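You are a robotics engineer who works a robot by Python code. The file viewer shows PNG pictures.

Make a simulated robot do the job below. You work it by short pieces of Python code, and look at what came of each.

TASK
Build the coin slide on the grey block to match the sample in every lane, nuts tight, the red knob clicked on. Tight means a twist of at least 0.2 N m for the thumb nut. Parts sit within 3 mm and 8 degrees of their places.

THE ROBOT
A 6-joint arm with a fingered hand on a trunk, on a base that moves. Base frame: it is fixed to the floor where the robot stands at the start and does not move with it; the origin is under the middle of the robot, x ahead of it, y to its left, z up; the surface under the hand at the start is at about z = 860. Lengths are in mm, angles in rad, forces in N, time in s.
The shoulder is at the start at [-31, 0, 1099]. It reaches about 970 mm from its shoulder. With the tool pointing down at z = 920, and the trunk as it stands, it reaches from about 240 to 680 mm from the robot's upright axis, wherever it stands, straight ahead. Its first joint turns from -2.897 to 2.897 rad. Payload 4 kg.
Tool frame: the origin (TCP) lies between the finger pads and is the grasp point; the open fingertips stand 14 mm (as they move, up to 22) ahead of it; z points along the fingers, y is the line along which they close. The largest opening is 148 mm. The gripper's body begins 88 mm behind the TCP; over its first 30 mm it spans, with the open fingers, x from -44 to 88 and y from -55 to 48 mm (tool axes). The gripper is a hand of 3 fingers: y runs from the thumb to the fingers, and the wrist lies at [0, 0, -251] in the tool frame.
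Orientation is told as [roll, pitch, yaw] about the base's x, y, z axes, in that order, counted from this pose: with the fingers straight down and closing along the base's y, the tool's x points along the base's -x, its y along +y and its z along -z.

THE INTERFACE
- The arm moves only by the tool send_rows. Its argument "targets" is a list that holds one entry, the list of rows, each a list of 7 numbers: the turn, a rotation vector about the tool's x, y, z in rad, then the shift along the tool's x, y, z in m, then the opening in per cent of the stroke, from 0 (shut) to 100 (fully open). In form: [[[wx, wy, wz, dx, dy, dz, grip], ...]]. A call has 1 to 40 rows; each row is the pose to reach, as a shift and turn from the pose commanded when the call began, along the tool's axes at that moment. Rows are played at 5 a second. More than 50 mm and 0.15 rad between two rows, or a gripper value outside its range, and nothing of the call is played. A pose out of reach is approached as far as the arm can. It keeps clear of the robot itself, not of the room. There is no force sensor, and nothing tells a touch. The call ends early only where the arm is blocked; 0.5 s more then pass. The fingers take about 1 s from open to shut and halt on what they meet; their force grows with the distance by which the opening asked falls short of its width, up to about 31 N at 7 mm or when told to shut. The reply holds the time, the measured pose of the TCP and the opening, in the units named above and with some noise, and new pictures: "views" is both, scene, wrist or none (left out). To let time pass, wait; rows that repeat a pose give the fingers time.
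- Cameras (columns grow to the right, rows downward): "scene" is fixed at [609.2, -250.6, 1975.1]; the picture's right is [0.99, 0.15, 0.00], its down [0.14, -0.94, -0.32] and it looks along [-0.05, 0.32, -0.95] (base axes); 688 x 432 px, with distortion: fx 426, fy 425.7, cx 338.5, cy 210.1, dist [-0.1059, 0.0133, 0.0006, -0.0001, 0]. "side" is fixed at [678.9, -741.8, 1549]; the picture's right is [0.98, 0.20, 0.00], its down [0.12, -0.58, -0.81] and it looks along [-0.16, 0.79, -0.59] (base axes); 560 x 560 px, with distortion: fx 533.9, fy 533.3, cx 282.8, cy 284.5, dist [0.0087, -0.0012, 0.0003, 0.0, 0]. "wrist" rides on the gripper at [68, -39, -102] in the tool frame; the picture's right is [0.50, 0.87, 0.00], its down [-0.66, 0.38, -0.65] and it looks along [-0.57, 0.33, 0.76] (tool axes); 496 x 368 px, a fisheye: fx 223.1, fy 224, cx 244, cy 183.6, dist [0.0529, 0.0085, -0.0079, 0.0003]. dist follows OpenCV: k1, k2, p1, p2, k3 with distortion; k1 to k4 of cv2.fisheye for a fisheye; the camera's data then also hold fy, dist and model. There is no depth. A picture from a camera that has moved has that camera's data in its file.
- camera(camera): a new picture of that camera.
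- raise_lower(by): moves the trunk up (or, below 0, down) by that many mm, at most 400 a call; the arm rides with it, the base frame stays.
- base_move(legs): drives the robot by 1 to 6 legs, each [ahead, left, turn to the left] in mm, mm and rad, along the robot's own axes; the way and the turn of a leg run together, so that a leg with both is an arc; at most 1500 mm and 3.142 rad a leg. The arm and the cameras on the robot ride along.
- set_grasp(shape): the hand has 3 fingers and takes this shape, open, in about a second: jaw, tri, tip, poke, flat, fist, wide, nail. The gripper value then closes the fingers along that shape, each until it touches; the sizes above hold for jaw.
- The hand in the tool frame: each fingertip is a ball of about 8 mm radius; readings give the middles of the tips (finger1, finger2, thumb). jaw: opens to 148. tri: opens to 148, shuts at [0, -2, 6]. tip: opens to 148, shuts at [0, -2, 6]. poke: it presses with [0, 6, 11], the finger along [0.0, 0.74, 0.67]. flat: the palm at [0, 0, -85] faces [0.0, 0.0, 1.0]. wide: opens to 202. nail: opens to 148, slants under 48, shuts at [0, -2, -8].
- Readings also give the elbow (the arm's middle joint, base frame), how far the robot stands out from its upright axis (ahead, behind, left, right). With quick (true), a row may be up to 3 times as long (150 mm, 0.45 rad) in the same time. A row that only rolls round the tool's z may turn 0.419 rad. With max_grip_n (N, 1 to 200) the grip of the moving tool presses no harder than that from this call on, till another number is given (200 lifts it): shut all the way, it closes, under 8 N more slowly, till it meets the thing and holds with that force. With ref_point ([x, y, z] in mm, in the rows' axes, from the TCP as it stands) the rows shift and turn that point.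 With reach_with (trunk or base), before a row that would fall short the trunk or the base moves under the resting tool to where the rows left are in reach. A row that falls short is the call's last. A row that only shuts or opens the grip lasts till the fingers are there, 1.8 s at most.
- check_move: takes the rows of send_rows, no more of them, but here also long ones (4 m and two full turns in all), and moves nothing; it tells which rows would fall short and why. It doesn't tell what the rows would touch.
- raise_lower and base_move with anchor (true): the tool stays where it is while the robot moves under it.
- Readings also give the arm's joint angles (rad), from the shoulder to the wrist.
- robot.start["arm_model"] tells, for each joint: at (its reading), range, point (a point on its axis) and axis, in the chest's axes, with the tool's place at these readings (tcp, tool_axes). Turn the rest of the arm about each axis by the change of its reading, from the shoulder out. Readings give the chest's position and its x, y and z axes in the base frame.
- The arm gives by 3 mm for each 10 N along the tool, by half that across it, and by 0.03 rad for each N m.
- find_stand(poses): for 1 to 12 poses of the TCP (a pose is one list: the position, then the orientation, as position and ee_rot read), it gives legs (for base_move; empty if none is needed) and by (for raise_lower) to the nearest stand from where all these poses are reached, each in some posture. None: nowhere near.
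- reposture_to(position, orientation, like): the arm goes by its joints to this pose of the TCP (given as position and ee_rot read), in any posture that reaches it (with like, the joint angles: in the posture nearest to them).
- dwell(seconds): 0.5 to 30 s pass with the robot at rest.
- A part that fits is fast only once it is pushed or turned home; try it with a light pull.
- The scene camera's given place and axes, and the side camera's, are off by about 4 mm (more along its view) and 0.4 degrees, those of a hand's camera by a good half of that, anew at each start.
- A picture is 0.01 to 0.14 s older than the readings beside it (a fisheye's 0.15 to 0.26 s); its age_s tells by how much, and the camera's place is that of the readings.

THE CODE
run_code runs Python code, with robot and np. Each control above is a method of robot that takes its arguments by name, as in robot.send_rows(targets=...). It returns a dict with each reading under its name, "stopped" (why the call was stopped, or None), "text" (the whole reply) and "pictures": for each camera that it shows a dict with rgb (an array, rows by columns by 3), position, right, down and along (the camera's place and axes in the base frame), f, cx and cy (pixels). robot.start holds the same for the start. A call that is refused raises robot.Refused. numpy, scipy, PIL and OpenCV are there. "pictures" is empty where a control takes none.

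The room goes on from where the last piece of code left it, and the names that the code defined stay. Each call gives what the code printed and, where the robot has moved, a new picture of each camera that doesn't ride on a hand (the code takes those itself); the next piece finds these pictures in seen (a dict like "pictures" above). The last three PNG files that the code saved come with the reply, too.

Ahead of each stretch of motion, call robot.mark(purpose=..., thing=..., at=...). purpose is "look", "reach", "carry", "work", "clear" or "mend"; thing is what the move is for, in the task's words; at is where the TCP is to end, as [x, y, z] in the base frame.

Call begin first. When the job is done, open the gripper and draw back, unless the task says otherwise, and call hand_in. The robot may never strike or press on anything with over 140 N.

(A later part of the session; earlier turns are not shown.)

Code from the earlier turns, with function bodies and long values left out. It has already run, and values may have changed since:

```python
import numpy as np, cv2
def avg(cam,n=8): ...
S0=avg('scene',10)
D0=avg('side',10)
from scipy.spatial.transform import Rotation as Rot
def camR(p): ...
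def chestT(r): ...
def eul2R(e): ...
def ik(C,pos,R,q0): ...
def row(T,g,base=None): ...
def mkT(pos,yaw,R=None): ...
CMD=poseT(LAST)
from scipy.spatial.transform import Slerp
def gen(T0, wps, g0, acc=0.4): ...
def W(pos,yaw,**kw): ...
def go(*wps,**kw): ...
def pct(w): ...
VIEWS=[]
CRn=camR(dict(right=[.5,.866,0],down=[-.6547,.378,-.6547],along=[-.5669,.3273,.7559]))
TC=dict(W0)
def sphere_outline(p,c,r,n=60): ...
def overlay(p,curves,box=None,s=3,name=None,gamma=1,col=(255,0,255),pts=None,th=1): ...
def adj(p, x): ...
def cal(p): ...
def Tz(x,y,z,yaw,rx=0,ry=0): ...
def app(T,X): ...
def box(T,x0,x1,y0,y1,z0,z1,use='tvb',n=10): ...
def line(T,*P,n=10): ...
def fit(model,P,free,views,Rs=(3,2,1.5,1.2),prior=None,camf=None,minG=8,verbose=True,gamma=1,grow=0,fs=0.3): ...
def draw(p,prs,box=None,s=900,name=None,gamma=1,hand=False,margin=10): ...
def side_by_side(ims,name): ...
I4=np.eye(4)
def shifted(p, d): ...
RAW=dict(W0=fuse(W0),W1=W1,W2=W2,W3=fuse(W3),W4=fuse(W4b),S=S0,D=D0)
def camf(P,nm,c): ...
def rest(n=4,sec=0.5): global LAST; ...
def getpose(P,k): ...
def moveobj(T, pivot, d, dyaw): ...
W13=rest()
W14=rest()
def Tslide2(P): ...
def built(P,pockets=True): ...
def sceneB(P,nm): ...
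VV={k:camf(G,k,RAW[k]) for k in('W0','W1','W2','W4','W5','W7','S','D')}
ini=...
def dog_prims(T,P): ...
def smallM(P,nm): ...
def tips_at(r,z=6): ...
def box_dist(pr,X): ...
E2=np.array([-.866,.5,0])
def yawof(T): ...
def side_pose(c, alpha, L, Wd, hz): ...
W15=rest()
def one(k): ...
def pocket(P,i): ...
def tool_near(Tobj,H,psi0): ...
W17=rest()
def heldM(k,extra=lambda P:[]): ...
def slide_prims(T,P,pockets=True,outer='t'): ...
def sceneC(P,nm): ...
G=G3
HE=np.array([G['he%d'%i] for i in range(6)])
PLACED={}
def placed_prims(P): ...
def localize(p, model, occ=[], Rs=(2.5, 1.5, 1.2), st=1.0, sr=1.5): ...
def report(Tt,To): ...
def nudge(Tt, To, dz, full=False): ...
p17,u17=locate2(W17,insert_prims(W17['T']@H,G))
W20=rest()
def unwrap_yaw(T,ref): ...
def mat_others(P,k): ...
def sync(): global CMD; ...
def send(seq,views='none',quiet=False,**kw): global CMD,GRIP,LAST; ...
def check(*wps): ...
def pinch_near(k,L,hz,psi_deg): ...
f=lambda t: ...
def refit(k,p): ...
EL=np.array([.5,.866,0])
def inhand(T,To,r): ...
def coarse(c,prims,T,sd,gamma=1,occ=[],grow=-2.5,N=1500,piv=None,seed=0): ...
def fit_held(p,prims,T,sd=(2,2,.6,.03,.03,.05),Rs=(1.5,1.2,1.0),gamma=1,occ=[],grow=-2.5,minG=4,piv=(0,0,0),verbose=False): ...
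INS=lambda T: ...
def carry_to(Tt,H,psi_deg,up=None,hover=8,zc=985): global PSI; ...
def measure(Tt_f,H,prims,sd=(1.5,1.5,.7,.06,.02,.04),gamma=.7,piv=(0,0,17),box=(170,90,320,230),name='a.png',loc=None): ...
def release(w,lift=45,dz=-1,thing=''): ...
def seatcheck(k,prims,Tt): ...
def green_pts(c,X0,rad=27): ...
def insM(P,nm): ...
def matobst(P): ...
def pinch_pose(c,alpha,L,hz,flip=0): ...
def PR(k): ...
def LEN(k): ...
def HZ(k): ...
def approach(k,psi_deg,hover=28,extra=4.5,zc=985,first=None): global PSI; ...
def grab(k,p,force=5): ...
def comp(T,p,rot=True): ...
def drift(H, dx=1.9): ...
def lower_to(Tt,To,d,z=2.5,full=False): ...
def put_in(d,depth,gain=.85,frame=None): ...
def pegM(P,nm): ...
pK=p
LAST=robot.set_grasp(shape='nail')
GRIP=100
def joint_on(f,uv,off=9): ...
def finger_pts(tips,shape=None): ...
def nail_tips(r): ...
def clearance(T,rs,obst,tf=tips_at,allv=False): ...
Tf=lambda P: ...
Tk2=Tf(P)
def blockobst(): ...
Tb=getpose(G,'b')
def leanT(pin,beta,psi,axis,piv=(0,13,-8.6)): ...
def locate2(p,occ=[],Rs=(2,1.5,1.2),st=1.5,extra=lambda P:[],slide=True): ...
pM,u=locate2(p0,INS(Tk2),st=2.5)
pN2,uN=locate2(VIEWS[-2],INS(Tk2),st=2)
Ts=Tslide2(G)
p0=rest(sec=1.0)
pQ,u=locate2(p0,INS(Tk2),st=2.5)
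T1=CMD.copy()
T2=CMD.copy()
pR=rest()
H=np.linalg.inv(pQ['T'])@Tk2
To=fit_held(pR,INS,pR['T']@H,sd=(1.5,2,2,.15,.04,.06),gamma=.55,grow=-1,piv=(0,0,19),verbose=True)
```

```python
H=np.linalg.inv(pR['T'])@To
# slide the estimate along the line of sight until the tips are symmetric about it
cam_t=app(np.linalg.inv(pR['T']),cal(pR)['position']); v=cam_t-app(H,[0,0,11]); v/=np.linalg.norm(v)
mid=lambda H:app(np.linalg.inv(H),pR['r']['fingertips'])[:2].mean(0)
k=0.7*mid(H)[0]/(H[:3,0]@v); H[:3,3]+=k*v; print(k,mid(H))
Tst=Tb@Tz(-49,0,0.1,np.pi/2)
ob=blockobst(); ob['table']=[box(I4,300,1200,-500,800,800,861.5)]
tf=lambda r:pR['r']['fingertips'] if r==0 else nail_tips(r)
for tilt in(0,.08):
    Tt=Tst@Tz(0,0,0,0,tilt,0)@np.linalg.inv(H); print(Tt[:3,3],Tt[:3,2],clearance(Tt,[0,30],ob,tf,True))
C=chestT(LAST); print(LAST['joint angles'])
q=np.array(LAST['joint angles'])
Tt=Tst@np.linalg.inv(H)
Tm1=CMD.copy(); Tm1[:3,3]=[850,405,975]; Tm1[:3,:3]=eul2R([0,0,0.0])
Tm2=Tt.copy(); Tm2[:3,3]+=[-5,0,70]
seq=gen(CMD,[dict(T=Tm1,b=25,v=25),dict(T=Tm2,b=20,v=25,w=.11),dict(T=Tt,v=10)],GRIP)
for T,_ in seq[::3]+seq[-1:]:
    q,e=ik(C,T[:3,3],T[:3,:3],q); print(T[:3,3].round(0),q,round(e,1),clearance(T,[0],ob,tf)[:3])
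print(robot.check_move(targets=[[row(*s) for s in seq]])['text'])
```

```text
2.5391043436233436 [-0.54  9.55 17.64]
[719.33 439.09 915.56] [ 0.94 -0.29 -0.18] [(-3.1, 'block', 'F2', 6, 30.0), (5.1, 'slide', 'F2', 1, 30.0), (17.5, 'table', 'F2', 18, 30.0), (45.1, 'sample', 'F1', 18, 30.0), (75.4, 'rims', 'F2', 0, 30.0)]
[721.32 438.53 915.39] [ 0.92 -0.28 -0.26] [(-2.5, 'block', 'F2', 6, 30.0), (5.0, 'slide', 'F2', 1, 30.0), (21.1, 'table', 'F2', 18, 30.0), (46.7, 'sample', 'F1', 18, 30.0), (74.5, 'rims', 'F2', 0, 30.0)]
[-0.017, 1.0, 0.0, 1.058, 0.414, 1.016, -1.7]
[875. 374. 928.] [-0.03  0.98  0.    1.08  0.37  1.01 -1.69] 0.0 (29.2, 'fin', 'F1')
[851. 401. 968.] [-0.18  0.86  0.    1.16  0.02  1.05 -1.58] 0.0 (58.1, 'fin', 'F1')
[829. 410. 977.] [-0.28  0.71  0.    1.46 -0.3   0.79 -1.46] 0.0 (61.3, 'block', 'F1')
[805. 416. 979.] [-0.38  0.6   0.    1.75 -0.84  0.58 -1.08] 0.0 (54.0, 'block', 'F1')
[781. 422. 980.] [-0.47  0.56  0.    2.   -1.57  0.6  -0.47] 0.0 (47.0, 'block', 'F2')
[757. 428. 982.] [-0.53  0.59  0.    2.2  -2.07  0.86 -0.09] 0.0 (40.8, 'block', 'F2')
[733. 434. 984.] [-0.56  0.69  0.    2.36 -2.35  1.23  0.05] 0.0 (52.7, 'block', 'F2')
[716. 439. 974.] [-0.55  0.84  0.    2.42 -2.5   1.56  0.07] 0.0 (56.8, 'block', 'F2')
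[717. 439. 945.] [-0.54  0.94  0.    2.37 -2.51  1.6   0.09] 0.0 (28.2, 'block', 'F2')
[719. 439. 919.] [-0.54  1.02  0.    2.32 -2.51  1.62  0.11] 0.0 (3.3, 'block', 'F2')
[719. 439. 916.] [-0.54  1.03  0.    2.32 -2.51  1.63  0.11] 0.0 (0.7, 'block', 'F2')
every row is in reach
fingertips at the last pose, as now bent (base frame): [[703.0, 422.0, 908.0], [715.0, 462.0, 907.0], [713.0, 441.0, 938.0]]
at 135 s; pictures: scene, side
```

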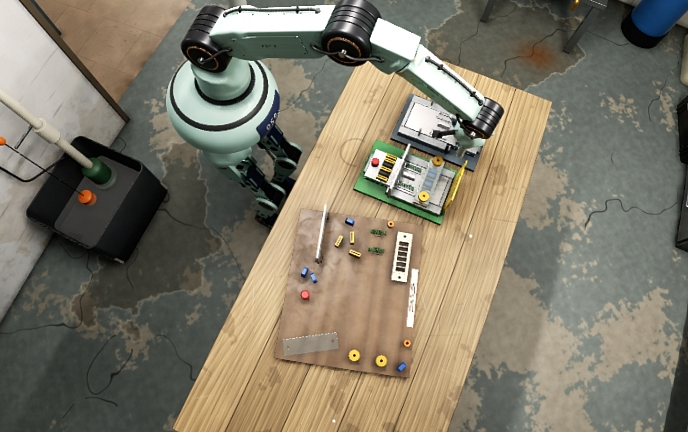

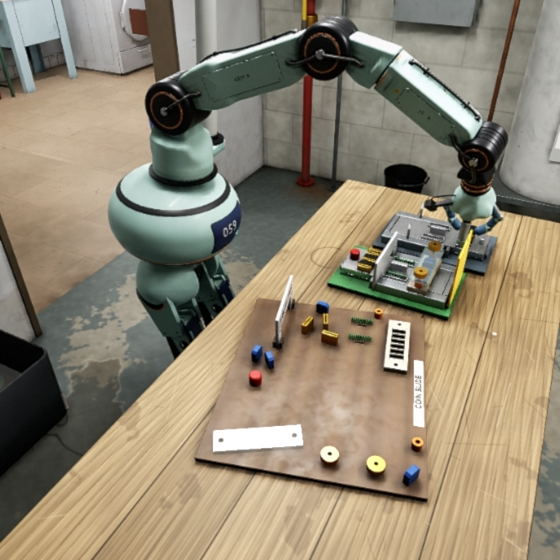

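```python
Tst=Tb@Tz(-52,0,0.1,np.pi/2); Tt=Tst@np.linalg.inv(H)
Tm2=Tt.copy(); Tm2[:3,3]+=[-3,0,70]; Th=Tt.copy(); Th[2,3]+=10
robot.mark(purpose='mend',thing='black blank',at=Tt[:3,3].tolist())
wp=[dict(T=Tm1,b=25,v=22),dict(T=Tm2,b=20,v=22,w=.09),dict(T=Th,v=10)]; check(*wp); go(*wp)
p0=rest(); pS,u=locate2(p0,INS(p0['T']@H),st=2.5,slide=False) 
To=fit_held(pS,INS,pS['T']@H,sd=(1,1,1,.1,.03,.04),gamma=.55,grow=-1,piv=(0,0,19),verbose=True); report(pS['T']@H,To); d,e=report(Tst,To)
D1c=camf(G,'D',avg('side',3))
side_by_side([draw(cal(pS),INS(To)+built(G),(110,60,400,290),800,gamma=.65,hand=True),draw(D1c,INS(To),(365,185,425,245),10,gamma=.7)],'a.png')
```

```text
t 141.5 pos [717.9, 440.5, 925.7] dev [1.46 0.6  0.14] w 31.2 tips [[21.3, 9.8, -8.3], [-20.4, 10.4, -9.8], [0.5, -20.7, -10.2]]
rest pos [718.04 440.74 925.96] rot [-1388.51    10.55  1273.37] dev [1.6  0.85 0.39] [ 1.9 -0.5 -3.1] w 31.2 [[21.3, 9.8, -8.3], [-20.4, 10.4, -9.8], [0.5, -20.7, -10.2]]
view shift [-4.85  1.05 -2.76 -0.2   0.06 -1.17] slide 62.44 -0.14 0.0008
h0=-0.54(0.45) h1=-0.75(0.56) h2=0.17(0.41) h3=-0.0595(0.0115) h4=-0.0193(0.0095) h5=0.0142(0.0171)
   W:40/0.31
part in target frame [-0.16 -1.87  0.21] roll,pitch,yaw mrad [-60. -19.  14.]
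part in target frame [0.84 1.77 7.84] roll,pitch,yaw mrad [-60. -21.  10.]
at 142 s; pictures: scene, side, a.png
```

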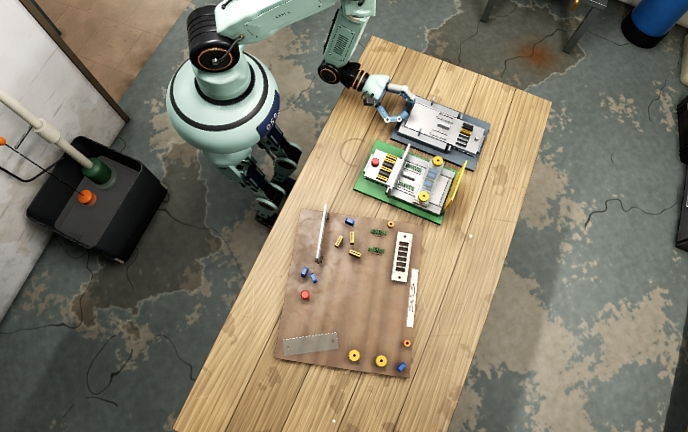

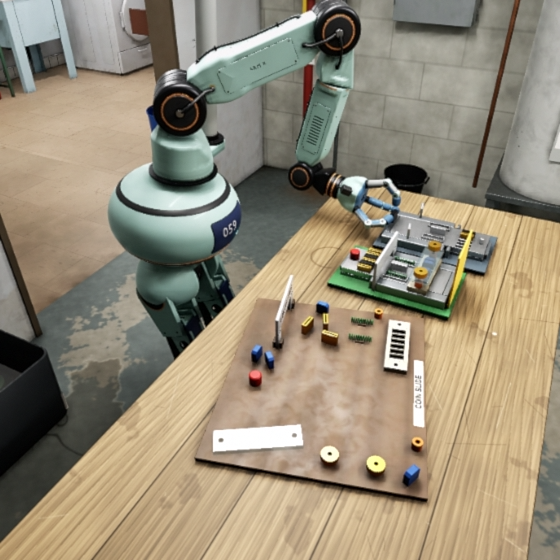

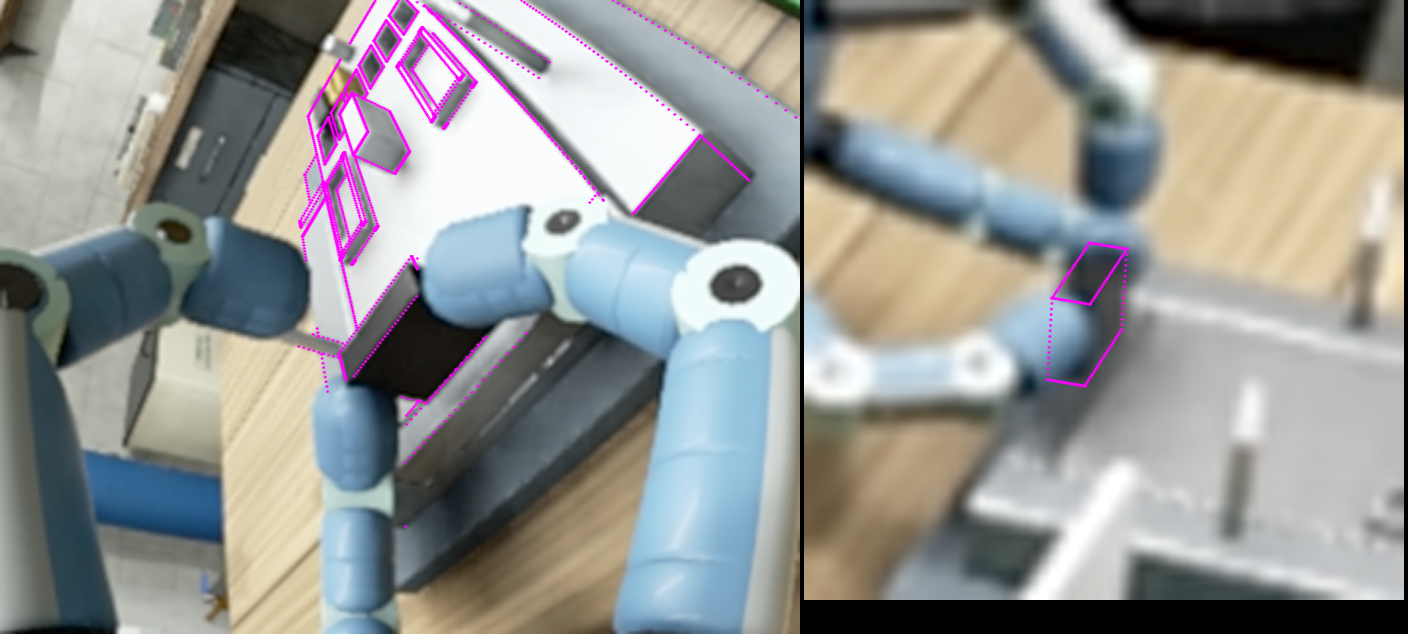

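```python
rawS=VIEWS[-1]; rawR=VIEWS[-2]; rawQ=VIEWS[-3]; rawM=VIEWS[-4]; rawN=VIEWS[-5]; rawK=VIEWS[-6]
Vs=dict(W13=W13,W14=W14,W17=W17,WK=rawK,WN=rawN,WM=rawM,WQ=rawQ,WS=rawS)
loc=dict(W13=shifted(W13,np.array([G['W13_%d'%i] for i in range(6)])),W14=shifted(W14,np.array([G['W14_%d'%i] for i in range(6)])),W17=p17,WK=pK,WN=pN2,WM=pM,WQ=pQ,WS=pS)
# linear model: view shift = R*dcam - dworld + noise
A=[];b=[]
for k in Vs:
    R=Vs[k]['T'][:3,:3]; A.append(np.c_[R,-np.eye(3)]); b.append(loc[k]['T'][:3,3]-Vs[k]['T'][:3,3])
for v in VIEWS:
    pass
A=np.concatenate(A); b=np.concatenate(b); x,*_=np.linalg.lstsq(A,b,rcond=None); print(x,np.sqrt(np.diag(np.linalg.inv(A.T@A)))*.7); print((A@x-b).reshape(-1,3))
ims=[]
for dz in(0,-2.5,-4.5):
    q=adj(TC,HE+np.r_[CRn@np.array([0,0,dz]),0,0,0]); q['rgb']=rawS['rgb']
    ims.append(overlay(q,[sphere_outline(q,c,8) for c in rawS['r']['fingertips']],(170,125,320,235),3.4,gamma=.8))
    q=dict(q,rgb=W15['rgb']); ims[-1]=np.concatenate([ims[-1],overlay(q,[sphere_outline(q,c,8) for c in W15['r']['fingertips']],(170,120,320,230),3.4,gamma=.8)],0)
side_by_side(ims,'a.png')
```

```text
[ 0.19 -0.32 -4.85 -0.52  0.25  5.02] [0.28 0.28 0.57 0.3  0.27 0.56]
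[[ 0.24 -0.26  0.05]
 [ 0.18 -0.66  0.18]
 [ 0.75 -0.17 -0.78]
 [-1.2   0.22  0.46]
 [ 0.09  0.71 -0.06]
 [-0.45  0.07  0.43]
 [-0.42  0.17  0.78]
 [ 0.81 -0.09 -1.05]]
at 142 s; pictures: a.png
```

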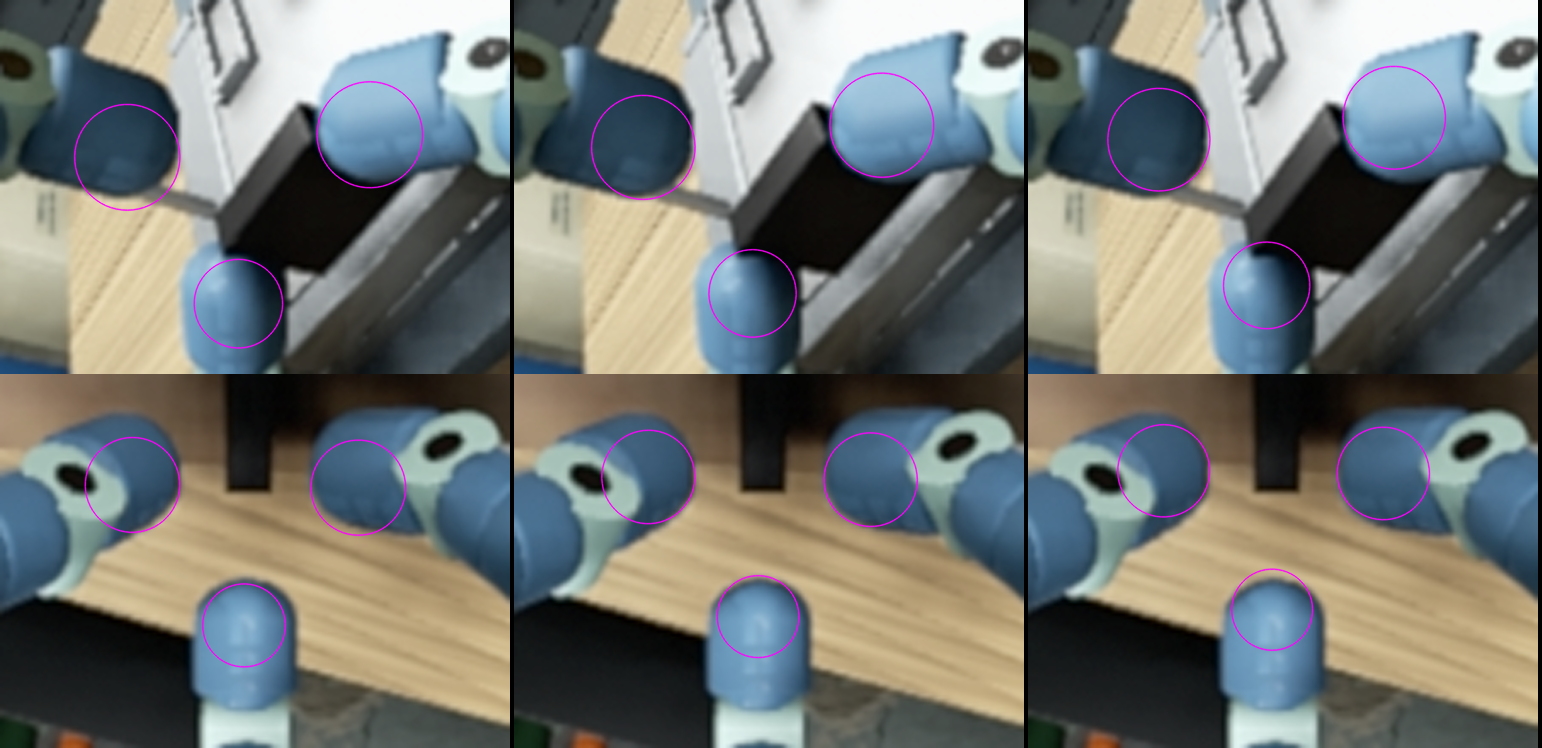

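```python
DZ=4.0
HE=HE+np.r_[CRn@np.array([0,0,-DZ]),0,0,0]
for i in range(6): G['he%d'%i]=HE[i]
for k in ['sz','rz','mz','nz','bz','Fz','Rz','O1z','O2z']+[k+'z' for k in ini]: G[k]+=DZ
for nm,c in(('S',S0),('D',D0)):
    dd=camR(c)@[0,0,DZ]
    for i in range(3): G[nm+str(i)]+=dd[i]
MZ=G['mz']; Tb=getpose(G,'b'); Sc=camf(G,'S',S0); Dc=camf(G,'D',D0); VV={k:camf(G,k,RAW[k]) for k in VV}
print(MZ,G['bz'],[round(G['S%d'%i],1) for i in range(6)],[round(G['D%d'%i],1) for i in range(6)],HE)
def finger_pts(tips,shape=None):
    out=[]
    nail=(shape=='nail') if shape else (np.mean([t[2] for t in tips])<-3)
    for j,tip in enumerate(tips):
        tip=np.array(tip,float); e=[np.array([.866,.5,0]),np.array([-.866,.5,0]),np.array([0,-1.,0])][j]; r=tip@e; ez=np.array([0,0,1.])
        sl=np.radians(64 if nail else np.interp(r,[8,22,38,82],[48,43 if j<2 else 27,37 if j<2 else 19,-11]))
        ax=np.sin(sl)*e-np.cos(sl)*ez; dip=tip+ax*24.5
        pip=(np.interp(r,[8,30],[52,63])*e-46*ez) if nail else np.interp(r,[0,22,38,82],[42,52,61,66.6])*e-np.interp(r,[0,22,38,82],[37,41.4,45,48.5])*ez
        base=36*e-99*ez
        for A,B,ra,rb in ((tip,dip,9.5,10.5),(dip,pip,10,12),(pip,base,12.5,13)):
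            for t in np.linspace(0,1,9): out.append(np.r_[A+(B-A)*t,ra+(rb-ra)*t])
    return np.array(out)
H=np.linalg.inv(pS['T'])@To; H[2,3]-=DZ
pS,u=locate2(rawS,INS(rawS['T']@H),st=2,slide=False)
Tst=Tb@Tz(-52,0,0.1,np.pi/2)
To=fit_held(pS,INS,pS['T']@H,sd=(.7,.7,.7,.03,.02,.03),gamma=.55,grow=-1,piv=(0,0,19)); d,e=report(Tst,To); inhand(pS['T'],To,pS['r']); H=np.linalg.inv(pS['T'])@To
ob=blockobst(); ob['table']=[box(I4,300,1200,-500,800,800,866)]
for xx in(-52,-54):
    Tt=Tb@Tz(xx,0,0.1,np.pi/2)@np.linalg.inv(H); print(xx,Tt[:3,2],clearance(Tt,[0],ob,tf,True)[:3],clearance(Tt,[29],ob,tf))
```

```text
869.4234502804394 893.5344942818759 [np.float64(-0.9), np.float64(-1.8), np.float64(-5.7), np.float64(-1.4), np.float64(2.7), np.float64(1.2)] [np.float64(0.6), np.float64(1.4), np.float64(-2.3), np.float64(-1.9), np.float64(-0.1), np.float64(0.8)] [ 0.84  0.17 -3.75 -0.79  3.44  1.68]
view shift [-1.05 -0.12  0.48 -0.32 -0.06 -1.22] slide 62.44 -0.14 0.0008
part in target frame [0.96 1.62 7.73] roll,pitch,yaw mrad [-59. -24.  12.]
tips in part frame F1,F2,T [[-20.9, 6.5, 18.1], [20.8, 6.7, 16.3], [0.8, 0.4, 47.4]]
-52 [ 0.92 -0.3  -0.24] [(2.7, 'block', 'F2', 6, 0.0), (10.1, 'slide', 'F2', 1, 0.0), (20.1, 'table', 'F2', 18, 0.0)] (-0.9, 'block', 'F2', 4, 29.0)
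-54 [ 0.92 -0.3  -0.24] [(4.0, 'block', 'F2', 5, 0.0), (11.4, 'slide', 'F2', 0, 0.0), (20.1, 'table', 'F2', 18, 0.0)] (0.3, 'block', 'F2', 4, 29.0)
at 142 s; pictures: none, as the robot has not moved
```

```python
Tst=Tb@Tz(-53,0,0.1,np.pi/2); d,e=report(Tst,To)
T1=nudge(Tst,To,-(d[2]+0.3),full=True); T0_=T1.copy(); T0_[2,3]+=4
go(dict(T=T0_,v=2.5,w=.025,b=1),dict(T=T1,v=1.8))
p0=rest(); pS,u=locate2(p0,INS(p0['T']@H),st=2,slide=False)
To=fit_held(pS,INS,pS['T']@H,sd=(.7,.7,.7,.04,.02,.03),gamma=.55,grow=-1,piv=(0,0,19)); d,e=report(Tst,To)
```

```text
part in target frame [0.96 0.62 7.73] roll,pitch,yaw mrad [-59. -24.  12.]
t 143.7 pos [717.5, 439.5, 917.9] dev [-0.78  0.53  0.55] w 30.8 tips [[21.3, 9.8, -8.3], [-21.5, 8.1, -9.5], [0.5, -20.7, -10.2]]
rest pos [717.52 439.37 917.73] rot [-1331.78    35.81  1269.11] dev [-0.76  0.4   0.38] [ 2.5 -2.1  2.2] w 30.8 [[21.2, 9.0, -9.8], [-21.5, 8.1, -9.5], [0.5, -20.7, -10.2]]
view shift [-0.45 -0.29  0.63 -2.61 -1.96 -1.47] slide 62.44 -0.14 0.0008
part in target frame [0.34 0.04 1.26] roll,pitch,yaw mrad [-59. -12. -19.]
at 144 s; pictures: scene, side
```

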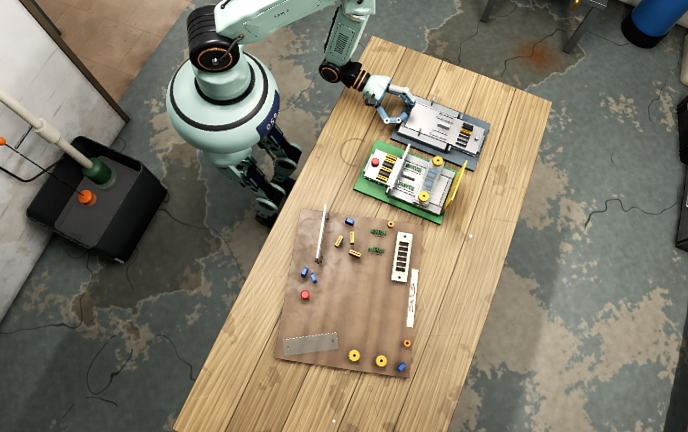

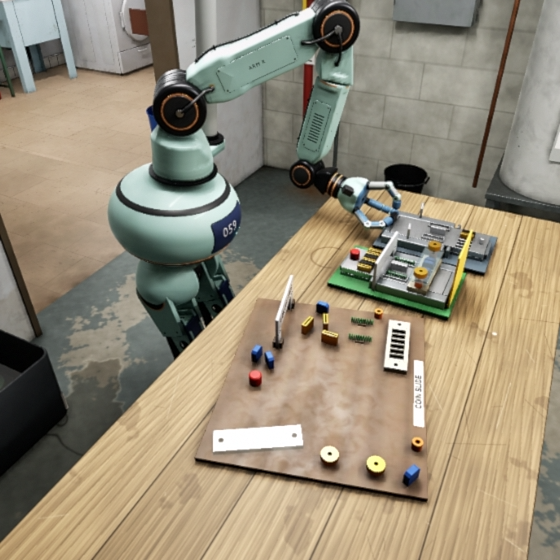

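```python
T1=CMD.copy(); T1[2,3]-=1.0
send([(T1,GRIP),(T1,pct(45))])
T2=T1.copy(); T2[:3,3]+=Tb[:3,:3]@[-14,0,2.5]; T3=T1.copy(); T3[:3,3]+=Tb[:3,:3]@[-30,0,14]
go(dict(T=T2,v=6,b=4),dict(T=T3,v=10))
p0=rest(); pS,u=locate2(p0,INS(Tst),st=2,slide=False)
Tk3=fit_held(pS,INS,Tst,sd=(2,2,.3,.02,.01,.08),gamma=.55,grow=0); report(Tst,Tk3)
draw(cal(pS),INS(Tk3),(150,60,350,240),700,'a.png',gamma=.6);
```

```text
t 145.3 pos [715.9, 438.9, 918.2] dev [-2.38 -0.07  1.85] w 46.9 tips [[26.5, 15.2, -7.6], [-26.3, 14.1, -9.6], [0.3, -30.0, -8.0]]
t 146.9 pos [688.2, 448.0, 929.3] dev [-1.19  0.96 -1.05] w 47.0 tips [[26.5, 15.2, -7.6], [-26.5, 15.3, -7.7], [0.3, -30.0, -8.0]]
rest pos [689.22 447.99 929.46] rot [-1332.48    37.9   1269.16] dev [-0.17  0.95 -0.89] [ 0.3 -2.2  2.3] w 47.0 [[26.5, 15.2, -7.6], [-26.5, 15.3, -7.7], [0.3, -30.0, -8.0]]
view shift [-0.38  0.6   1.78  0.04  0.14 -3.38] slide 62.44 -0.14 0.0008
part in target frame [ 1.54 -2.31  0.16] roll,pitch,yaw mrad [  2.  -4. -43.]
at 147 s; pictures: scene, side, a.png
```

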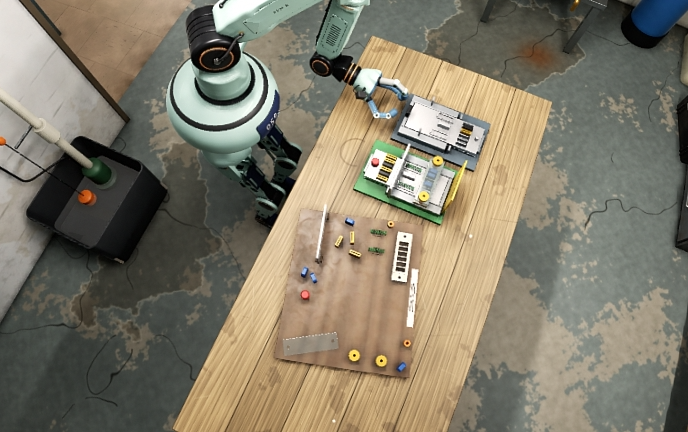

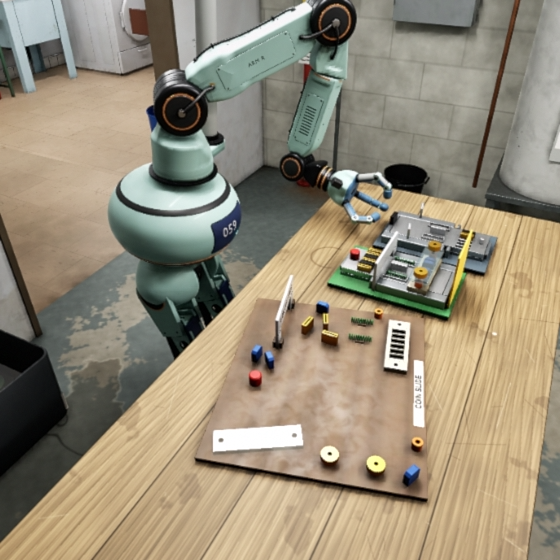

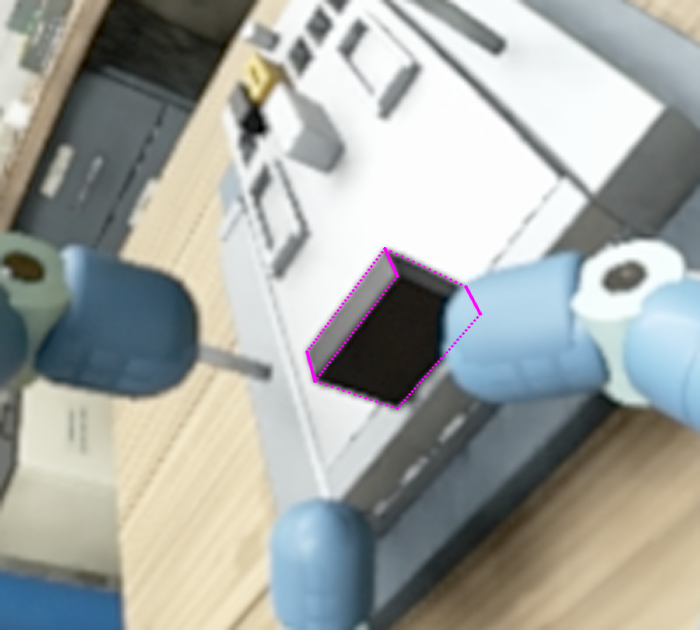

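```python
G['K2x'],G['K2y'],G['K2z']=Tk3[:3,3]; G['K2z']=G['bz']+.1; G['K2a']=Rot.from_matrix(Tk3[:3,:3]).as_euler('xyz')[2]
def HZ(k): return 15.0 if k[0]=='D' else 16.0
def pinch_near(k,L,hz,psi_deg):
    c=[pinch_pose([G[k+'x'],G[k+'y']],G[k+'a'],L,G[k+'z']+hz,f) for f in range(-3,4)]
    return min(c,key=lambda q:abs(np.degrees(q[1])-psi_deg))
Tg,psi,rc=pinch_near('K2',30,16,-46); pg=Tg[:3,3]; print(pg,psi)
T1=CMD.copy(); T1[:3,3]+=[-3,0,55]
Tmid=mkT(pg+[-5,0,75],0.0); Tmid[:3,:3]=Slerp([0,1],Rot.from_matrix([CMD[:3,:3],eul2R([0,0,psi+.3])]))(0.7).as_matrix()
wp=[dict(T=T1,v=20,b=20),dict(T=Tmid,v=20,w=.13,b=5),W(pg+[0,0,60],psi,v=20,w=.13)]
seq=check(*wp); q=np.array(LAST['joint angles']); C=chestT(LAST)
for T,_ in seq[::3]+seq[-1:]:
    q,e=ik(C,T[:3,3],T[:3,:3],q); print(q,round(e,1))
robot.mark(purpose='mend',thing='black blank',at=pg.tolist())
go(*wp); PSI=psi; print(LAST['joint angles'])
LAST=robot.set_grasp(shape='jaw'); GRIP=100
go(W(pg+[0,0,52],psi,v=3,g=pct(46)),W(pg+[0,0,28],psi,v=7))
def look_part(k,others=[]):
    p=rest(); T0_=Tz(G[k+'x'],G[k+'y'],G[k+'z'],G[k+'a'])
    To=fit_held(p,PR(k),T0_,sd=(1.5,1.5,.5,.001,.001,.03),gamma=.6,occ=others,grow=0); report(T0_,To)
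    G[k+'x'],G[k+'y']=To[:2,3]; G[k+'a']=G[k+'a']+Rot.from_matrix(T0_[:3,:3].T@To[:3,:3]).as_rotvec()[2]
    draw(cal(p),PR(k)(To),(150,60,340,220),600,'a.png',gamma=.6)
    return p
Wp=look_part('K2')
```

```text
[730.79 437.07 915.63] -0.8390686843742343
[-0.61  0.93  0.    2.43 -2.43  1.57  0.11] 0.0
[-0.62  0.75  0.    2.48 -2.38  1.44  0.07] 0.0
[-0.67  0.61  0.    2.36 -2.07  1.1   0.06] 0.0
[-0.63  0.52  0.    2.21 -1.68  0.84 -0.09] 0.0
[-0.55  0.49  0.    2.04 -1.18  0.7  -0.38] 0.0
[-0.44  0.5   0.    1.88 -0.68  0.69 -0.64] 0.0
[-0.36  0.53  0.    1.78 -0.34  0.75 -0.67] 0.0
[-0.27  0.56  0.    1.72 -0.06  0.78 -0.65] 0.0
[-0.26  0.56  0.    1.72 -0.03  0.79 -0.65] 0.0
t 152.3 pos [730.3, 437.5, 976.1] dev [-0.49  0.43  0.47] w 47.0 tips [[26.5, 15.2, -7.6], [-26.5, 15.3, -7.7], [0.3, -30.0, -8.0]]
[-0.262, 0.571, 0.0, 1.712, -0.031, 0.791, -0.649]
t 155.3 pos [730.9, 437.3, 942.5] dev [ 0.11  0.23 -1.13] w 49.2 tips [[21.8, 13.3, 4.3], [-22.1, 13.1, 4.0], [-0.3, -32.7, 5.1]]
rest pos [730.72 437.36 942.06] rot [  -6.01    0.19 -833.8 ] dev [-0.07  0.29 -1.57] [-3.9  4.6  5.3] w 45.5 [[25.6, 15.2, 5.7], [-24.7, 14.6, 5.4], [-0.5, -31.5, 5.7]]
part in target frame [-2.41  1.37 -0.35] roll,pitch,yaw mrad [-0.  0.  2.]
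at 156 s; pictures: scene, side, a.png
```

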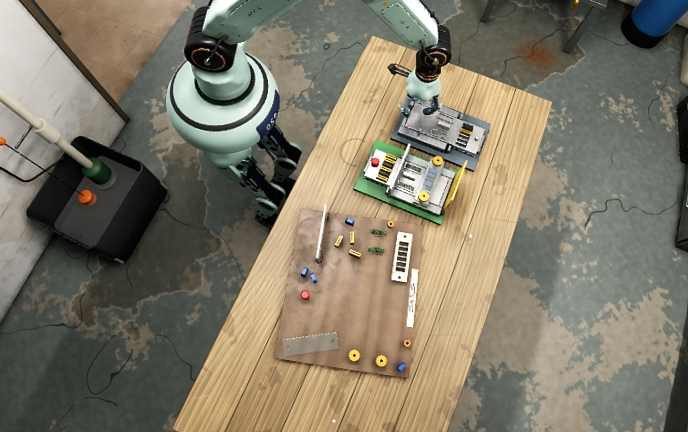

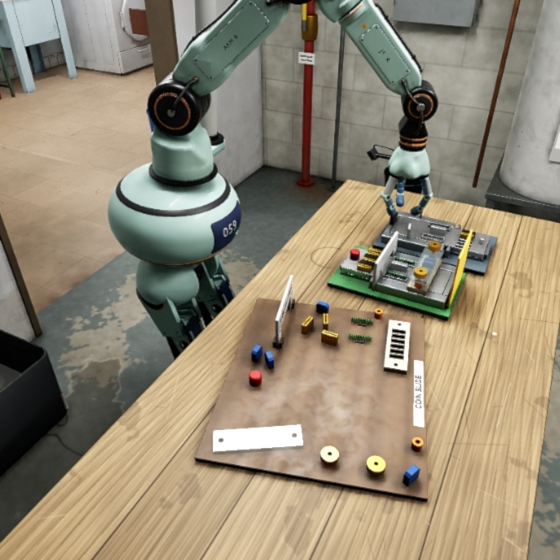

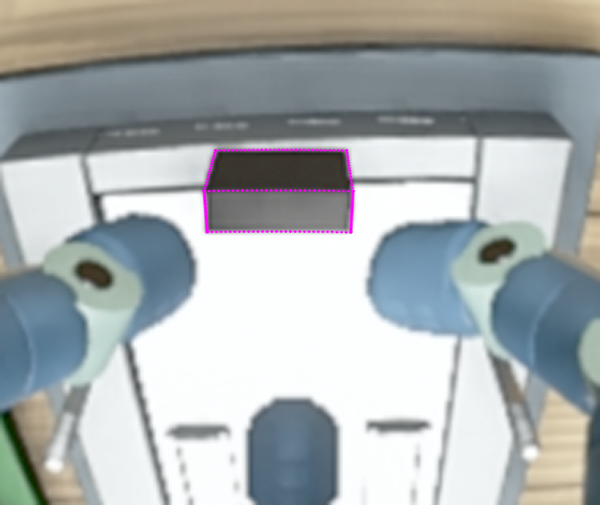

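```python
def grab(k,p,force=5,others=[]):
    Tg,psi,rc=pinch_near(k,LEN(k),HZ(k),np.degrees(PSI))
    T1=comp(Tg,p); T1[2,3]=Tg[2,3]-0.4*(p['T'][2,3]-p['cmd'][2,3])+0.3; T0_=T1.copy(); T0_[2,3]+=14
    go(dict(T=T0_,v=10,b=4),dict(T=T1,v=7),quiet=True)
    q=rest(); T0_=Tz(G[k+'x'],G[k+'y'],G[k+'z'],G[k+'a'])
    To=fit_held(q,PR(k),T0_,sd=(1.5,1.5,.6,.001,.001,.02),gamma=.6,occ=others,grow=-1)
    err=(Tg[:3,3]-T0_[:3,3])-(q['T'][:3,3]-To[:3,3]); print('grasp error',err)
    Hh=np.linalg.inv(q['T'])@To; seq=[]
    if abs(err@(Tg[:3,:3]@E2))>1.0 or abs(err[2])>1.0 or np.linalg.norm(err)>1.8:
        T1=CMD.copy(); T1[:3,3]+=err; seq=[(T1,GRIP)]*2; Tq=q['T'].copy(); Tq[:3,3]+=err; Hh=np.linalg.inv(Tq)@To
    send(seq+[(T1,0)],max_grip_n=force)
    tp=inhand(np.eye(4),Hh,LAST)
    assert abs(tp[0,1])<3.5 and abs(tp[2,1])<3.5 and abs(abs(tp[0,0]-tp[2,0])-LEN(k)-14)<5
    Hh[:3,3]+=EL*((np.array(LAST['fingertips'][0])+LAST['fingertips'][2])/2-Hh[:3,3])@np.outer(EL,EL) if False else EL*(((np.array(LAST['fingertips'][0])+LAST['fingertips'][2])/2-Hh[:3,3])@EL)
    return drift(Hh,2.2)
H=grab('K2',Wp)
Tt=lambda:pocket(G,2)@Tz(0,0,0,0,0,-.06)
Th,psi=tool_near(pocket(G,2)@Tz(0,0,16,0),H,np.radians(-136)); ph=Th[:3,3]
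pv=(Th@H)[:3,3]; Rr=Rot.from_rotvec(Tb[:3,1]*-0.06).as_matrix(); Th[:3,:3]=Rr@Th[:3,:3]; Th[:3,3]=pv+Rr@(ph-pv)
p0=CMD[:3,3].copy(); y0=unwrap_yaw(CMD,PSI); Tm=Th.copy(); Tm[:3,3]+=[-12,3,32]
wp=[W(p0+[0,0,10],y0,v=6,b=4),W(p0+[5,0,52],y0-.1,v=16,b=15),dict(T=Tm,v=25,b=15),dict(T=Th,v=12)]
check(*wp); robot.mark(purpose='carry',thing='black blank',at=(ph-[0,0,20]).tolist()); go(*wp,quiet=True); PSI=psi
p,To,d,e=measure(lambda:pocket(G,2),H,INS,sd=(1.5,2,.7,.08,.02,.04),gamma=.55,piv=(0,0,16)); inhand(p['T'],To,p['r']);
```

```text
rest pos [728.06 435.08 915.59] rot [   7.83    2.78 -843.14] dev [-0.77  0.15 -0.98] [ 3.4  0.6 -0.5] w 45.7 [[25.6, 15.2, 5.7], [-25.8, 15.3, 6.1], [-0.5, -31.5, 5.7]]
grasp error [ 1.   -0.02  0.21]
t 158.9 pos [728.3, 434.7, 916.2] dev [-0.53 -0.23 -0.36] w 29.1 tips [[20.7, 12.7, 6.0], [-13.4, 7.5, 5.8], [0.6, -26.9, 5.7]]
tips in part frame F1,F2,T [[21.2, -2.1, 16.0], [-0.6, -28.9, 16.0], [-23.2, 0.6, 15.9]]
rest pos [878.91 375.96 929.81] rot [   55.79    31.77 -2368.58] dev [ 0.2   0.34 -1.67] [-1.9 -3.8  3.7] w 25.9 [[19.6, 11.7, 4.6], [-1.0, 1.5, 2.3], [0.0, -24.7, 5.1]]
view shift [ 1.29 -0.47  0.47  1.81  5.02 -1.81] slide 62.65 0.33 -0.0009
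 slip: part in target frame [-0.01  0.21  0.35] roll,pitch,yaw mrad [-15.  -5. -61.]
part in target frame [ 1.2   0.12 15.14] roll,pitch,yaw mrad [-11. -55. -58.]
tips in part frame F1,F2,T [[20.7, 0.4, 16.9], [2.3, -13.4, 19.0], [-20.6, -0.6, 16.3]]
at 164 s; pictures: scene, side, a.png
```

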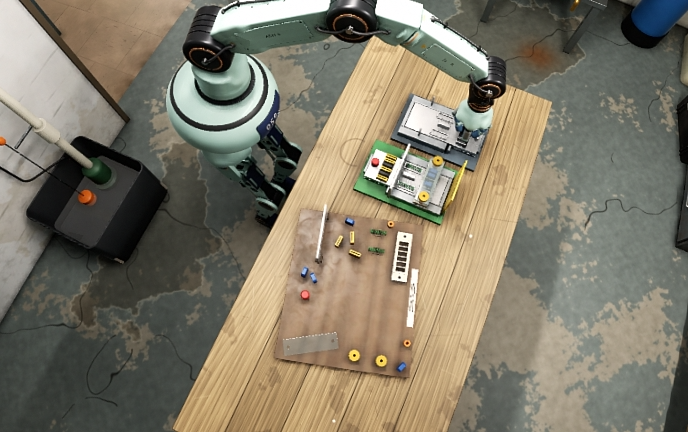

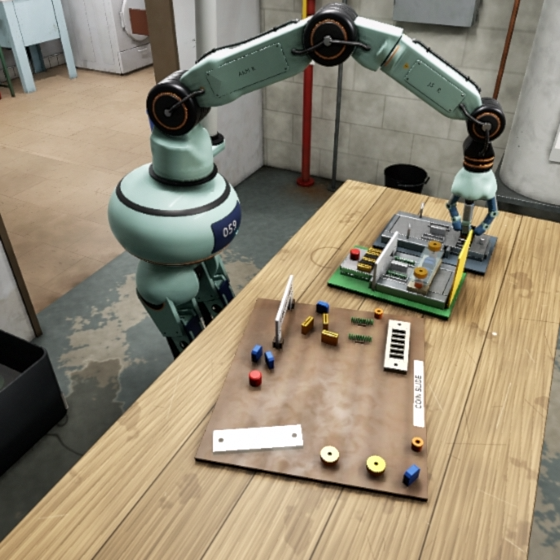

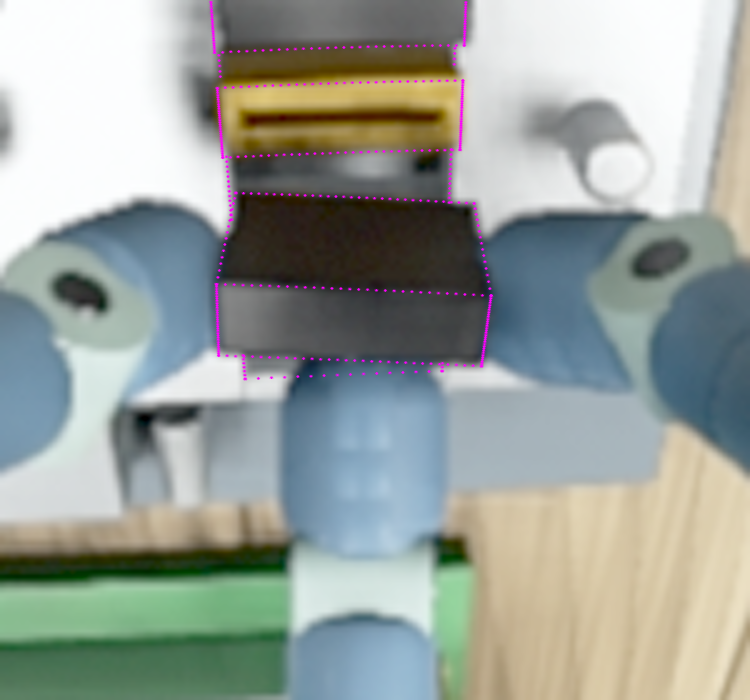

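```python
H=np.linalg.inv(p['T'])@To
lower_to(pocket(G,2),To@Tz(0,0,0,0.008),d,z=3)
p,To,d,e=measure(lambda:pocket(G,2),H,INS,sd=(.7,.7,.3,.01,.01,.03),gamma=.55,piv=(0,0,16))
```

```text
rest pos [877.95 375.33 919.3 ] rot [   56.92    30.45 -2327.26] dev [-0.13 -0.26 -0.04] [-3.4 -3.8 -4.9] w 25.9 [[19.6, 11.7, 4.6], [-1.0, 1.5, 2.3], [0.0, -24.7, 5.1]]
view shift [ 2.19  0.31 -0.31  1.6   5.25 -1.99] slide 62.63 0.3 -0.0008
 slip: part in target frame [-0.08  0.33  0.1 ] roll,pitch,yaw mrad [ 3. -0. -0.]
part in target frame [0.57 0.57 3.93] roll,pitch,yaw mrad [ -9. -56. -17.]
at 166 s; pictures: scene, side, a.png
```

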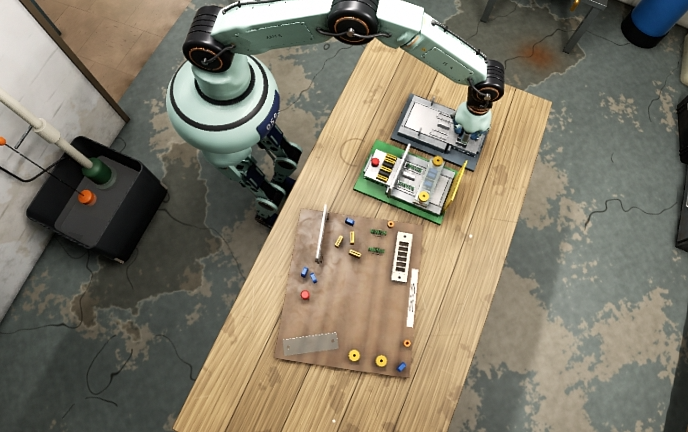

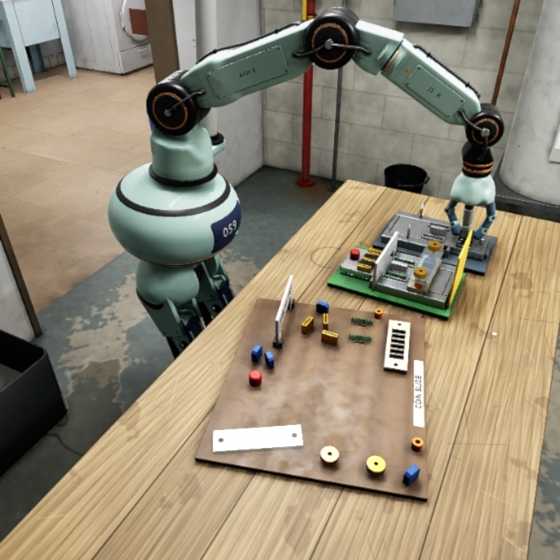

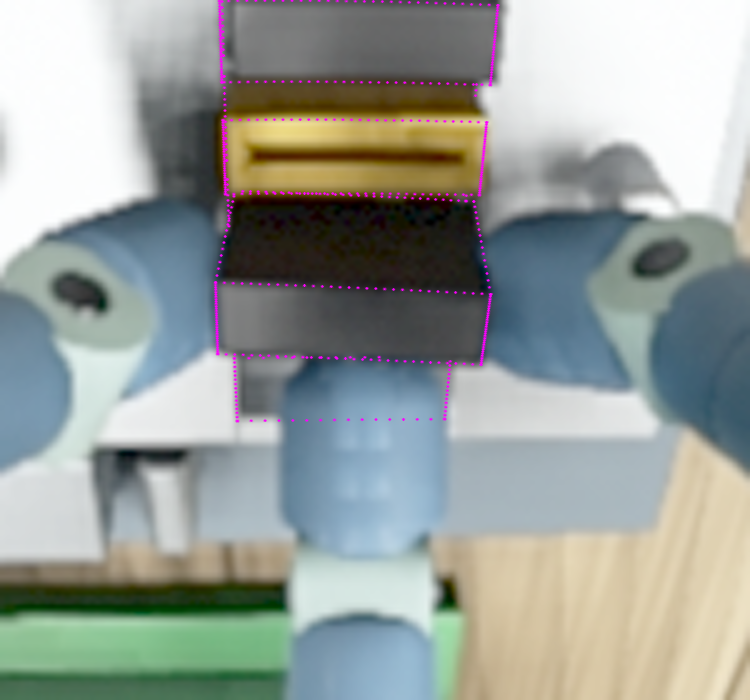

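```python
def put_in(d,depth,gain=.85,frame=None,dyaw=0,pv=None):
    R=(Tb if frame is None else frame)[:3,:3]
    T1=moveobj(CMD,CMD[:3,3] if pv is None else pv,R@[-gain*d[0],-gain*d[1],-max(0,d[2]-2)*.5],dyaw); T2=T1.copy(); T2[2,3]=CMD[2,3]-d[2]-depth
    go(dict(T=T1,v=1.5,b=.3),dict(T=T2,v=2.5),quiet=True)
H=np.linalg.inv(p['T'])@To
put_in(d,4.0,gain=.6,dyaw=.014,pv=To[:3,3])
p,To,d,e=measure(lambda:pocket(G,2),H,INS,sd=(.7,.7,1.5,.05,.03,.02),gamma=.55,piv=(0,0,16))
print(app(np.linalg.inv(pocket(G,2))@p['T'],p['r']['fingertips']))
```

```text
rest pos [877.71 375.35 911.98] rot [   56.36    33.37 -2313.37] dev [-0.11  0.06  0.56] [-0.8 -5.4 -5. ] w 26.2 [[18.7, 12.0, 4.9], [-1.0, 1.5, 2.3], [0.0, -24.7, 5.1]]
view shift [ 1.5  -0.56 -0.02  1.33  5.9  -1.64] slide 62.68 0.2 -0.0018
 slip: part in target frame [0.17 0.19 1.63] roll,pitch,yaw mrad [14. 27. 12.]
part in target frame [-0.23 -0.09 -1.45] roll,pitch,yaw mrad [  7. -30.  10.]
[[ 19.37  -1.    14.55]
 [  0.96 -13.8   16.01]
 [-21.73  -1.    11.91]]
at 168 s; pictures: scene, side, a.png
```

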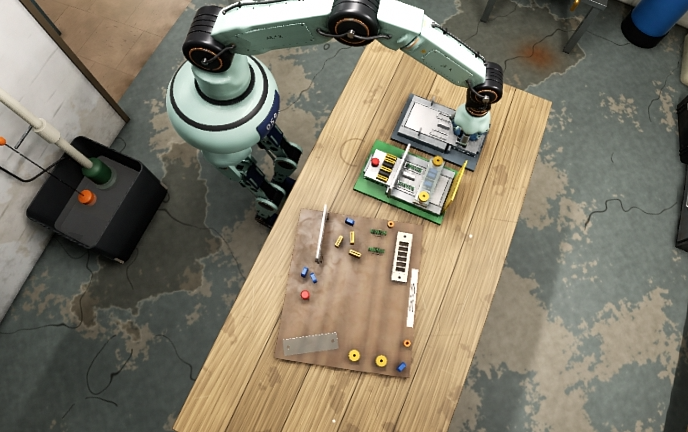

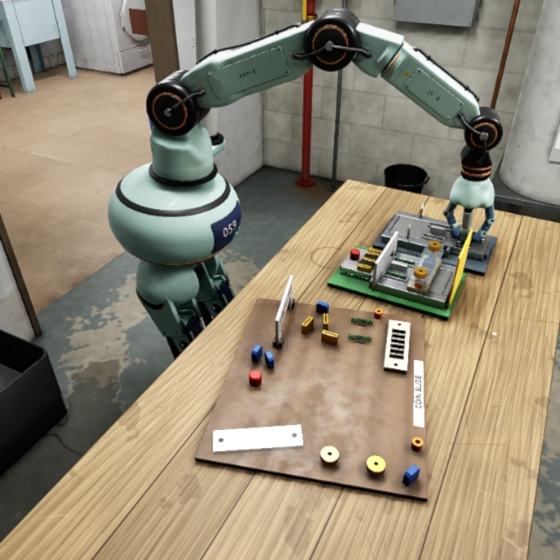

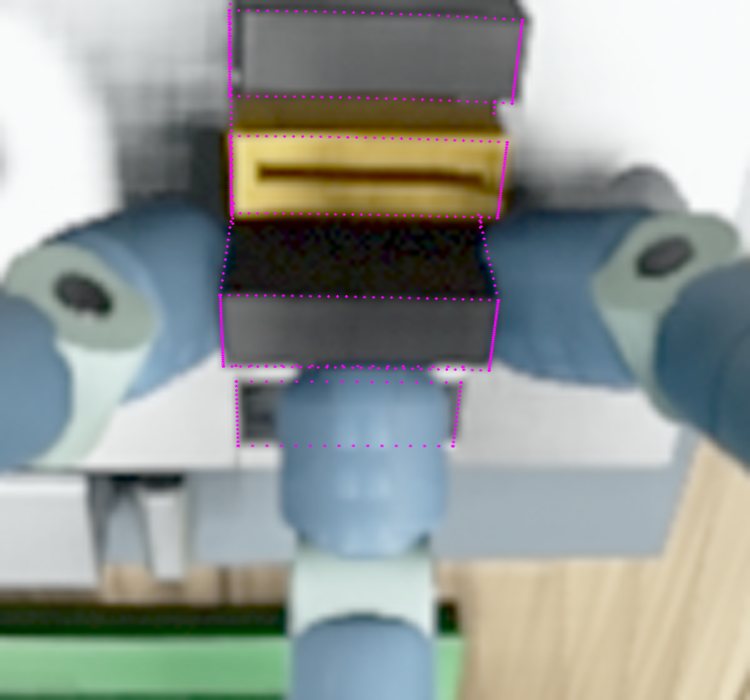

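```python
print([(i,np.round(v['T'][:3,3]).astype(int).tolist() if 'T' in v else None) for i,v in enumerate(VIEWS)])
pcur=p; Tcur=To
def pockets_only(P,nm):
    T=Tsl[nm]; o=[]
    for i in range(5):
        y=(i-2)*P['pp']+P['dvy']; o.append(line(T,(P['px']-14,y-P['dvw']/2,P['dvz']),(P['px']+14,y-P['dvw']/2,P['dvz']),n=10)); o.append(line(T,(P['px']-14,y+P['dvw']/2,P['dvz']),(P['px']+14,y+P['dvw']/2,P['dvz']),n=10))
    return o+occs.get(nm,[])
Tsl={};occs={};vs={}
for nm,raw,oc,s2 in (('W14',W14,[],(62.9,.68,.001)),('W20',W20,[(4,)],(63.3,.7,.001)),('WQ',rawQ,[(4,),(3,)],(62.2,-.17,.001)),('WR',rawR,[(4,),(3,)],(62.2,-.17,.001)),('W17',W17,[],(62.7,.68,.001))):
    sv={k:G[k] for k in('s2x','s2y','s2a')}; G.update(s2x=s2[0],s2y=s2[1],s2a=s2[2]); PL=dict(PLACED); PLACED.clear(); PLACED.update({str(i):('ins',i[0]) for i in oc})
    ex=INS(Tk2@Tz(0,4,0,0)) if nm=='WQ' else []
    q,u=locate2(raw,ex,st=2); G.update(u); Tsl[nm]=Tslide2(G); occs[nm]=placed_prims(G)+[dict(e_,use='') for e_ in ex]; vs[nm]=cal(q)
    G.update(sv); PLACED.clear(); PLACED.update(PL)
Pd=fit(pockets_only,dict(G,dvy=0,dvw=2.4,dvz=0),dict(dvy=1,dvw=1,dvz=1.5),vs,Rs=(2,1.5,1.2))
side_by_side([draw(vs[k],pockets_only(Pd,k)[:10],None,500,gamma=g_,margin=8) for k,g_ in(('W14',1.5),('W20',1.5),('WR',.8))],'a.png')
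```

```text
[(0, None), (1, None), (2, None), (3, [651, -120, 897]), (4, [650, -119, 899]), (5, [651, -122, 938]), (6, [824, 414, 942]), (7, [827, 415, 954]), (8, [826, 415, 975]), (9, [825, 415, 929]), (10, [822, 415, 916]), (11, [827, 415, 911]), (12, [814, 401, 984]), (13, [467, 48, 922]), (14, [466, 48, 889]), (15, [883, 419, 917]), (16, [878, 417, 916]), (17, [881, 416, 909]), (18, [872, 417, 961]), (19, [628, 63, 962]), (20, [451, -105, 919]), (21, [451, -107, 888]), (22, [451, -107, 889]), (23, [452, -108, 934]), (24, [884, 392, 923]), (25, [882, 391, 914]), (26, [881, 390, 908]), (27, [876, 390, 951]), (28, [670, -27, 919]), (29, [670, -28, 886]), (30, [880, 378, 926]), (31, [879, 374, 914]), (32, [878, 376, 909]), (33, [877, 375, 912]), (34, [878, 374, 910]), (35, [872, 375, 953]), (36, [876, 363, 934]), (37, [876, 364, 893]), (38, [876, 365, 892]), (39, [879, 370, 923]), (40, [718, 441, 926]), (41, [718, 439, 918]), (42, [689, 448, 929]), (43, [731, 437, 942]), (44, [728, 435, 916]), (45, [879, 376, 930]), (46, [878, 375, 919]), (47, [878, 375, 912])]
view shift [ 0.03  0.16 -0.43  0.07  0.07 -0.01] slide 62.69 0.58 0.0014
view shift [ 1.81  0.76 -0.77  0.13  2.16 -0.49] slide 63.81 0.84 0.002
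view shift [ 0.6  -0.97 -1.1  -2.64 -1.95 -0.82] slide 62.2 -0.18 0.0016
view shift [ 0.24 -0.76 -0.74  1.57  1.59 -2.44] slide 62.11 -0.49 -0.0018
view shift [ 0.14  0.01  0.48 -0.55 -0.6   0.67] slide 62.75 0.75 0.0014
dvy=-0.08(0.03) dvw=2.12(0.06) dvz=-0.51(0.08)
   W14:99/0.34 W20:100/0.27 WQ:20/0.92 WR:59/0.32 W17:52/0.64
at 168 s; pictures: a.png
```

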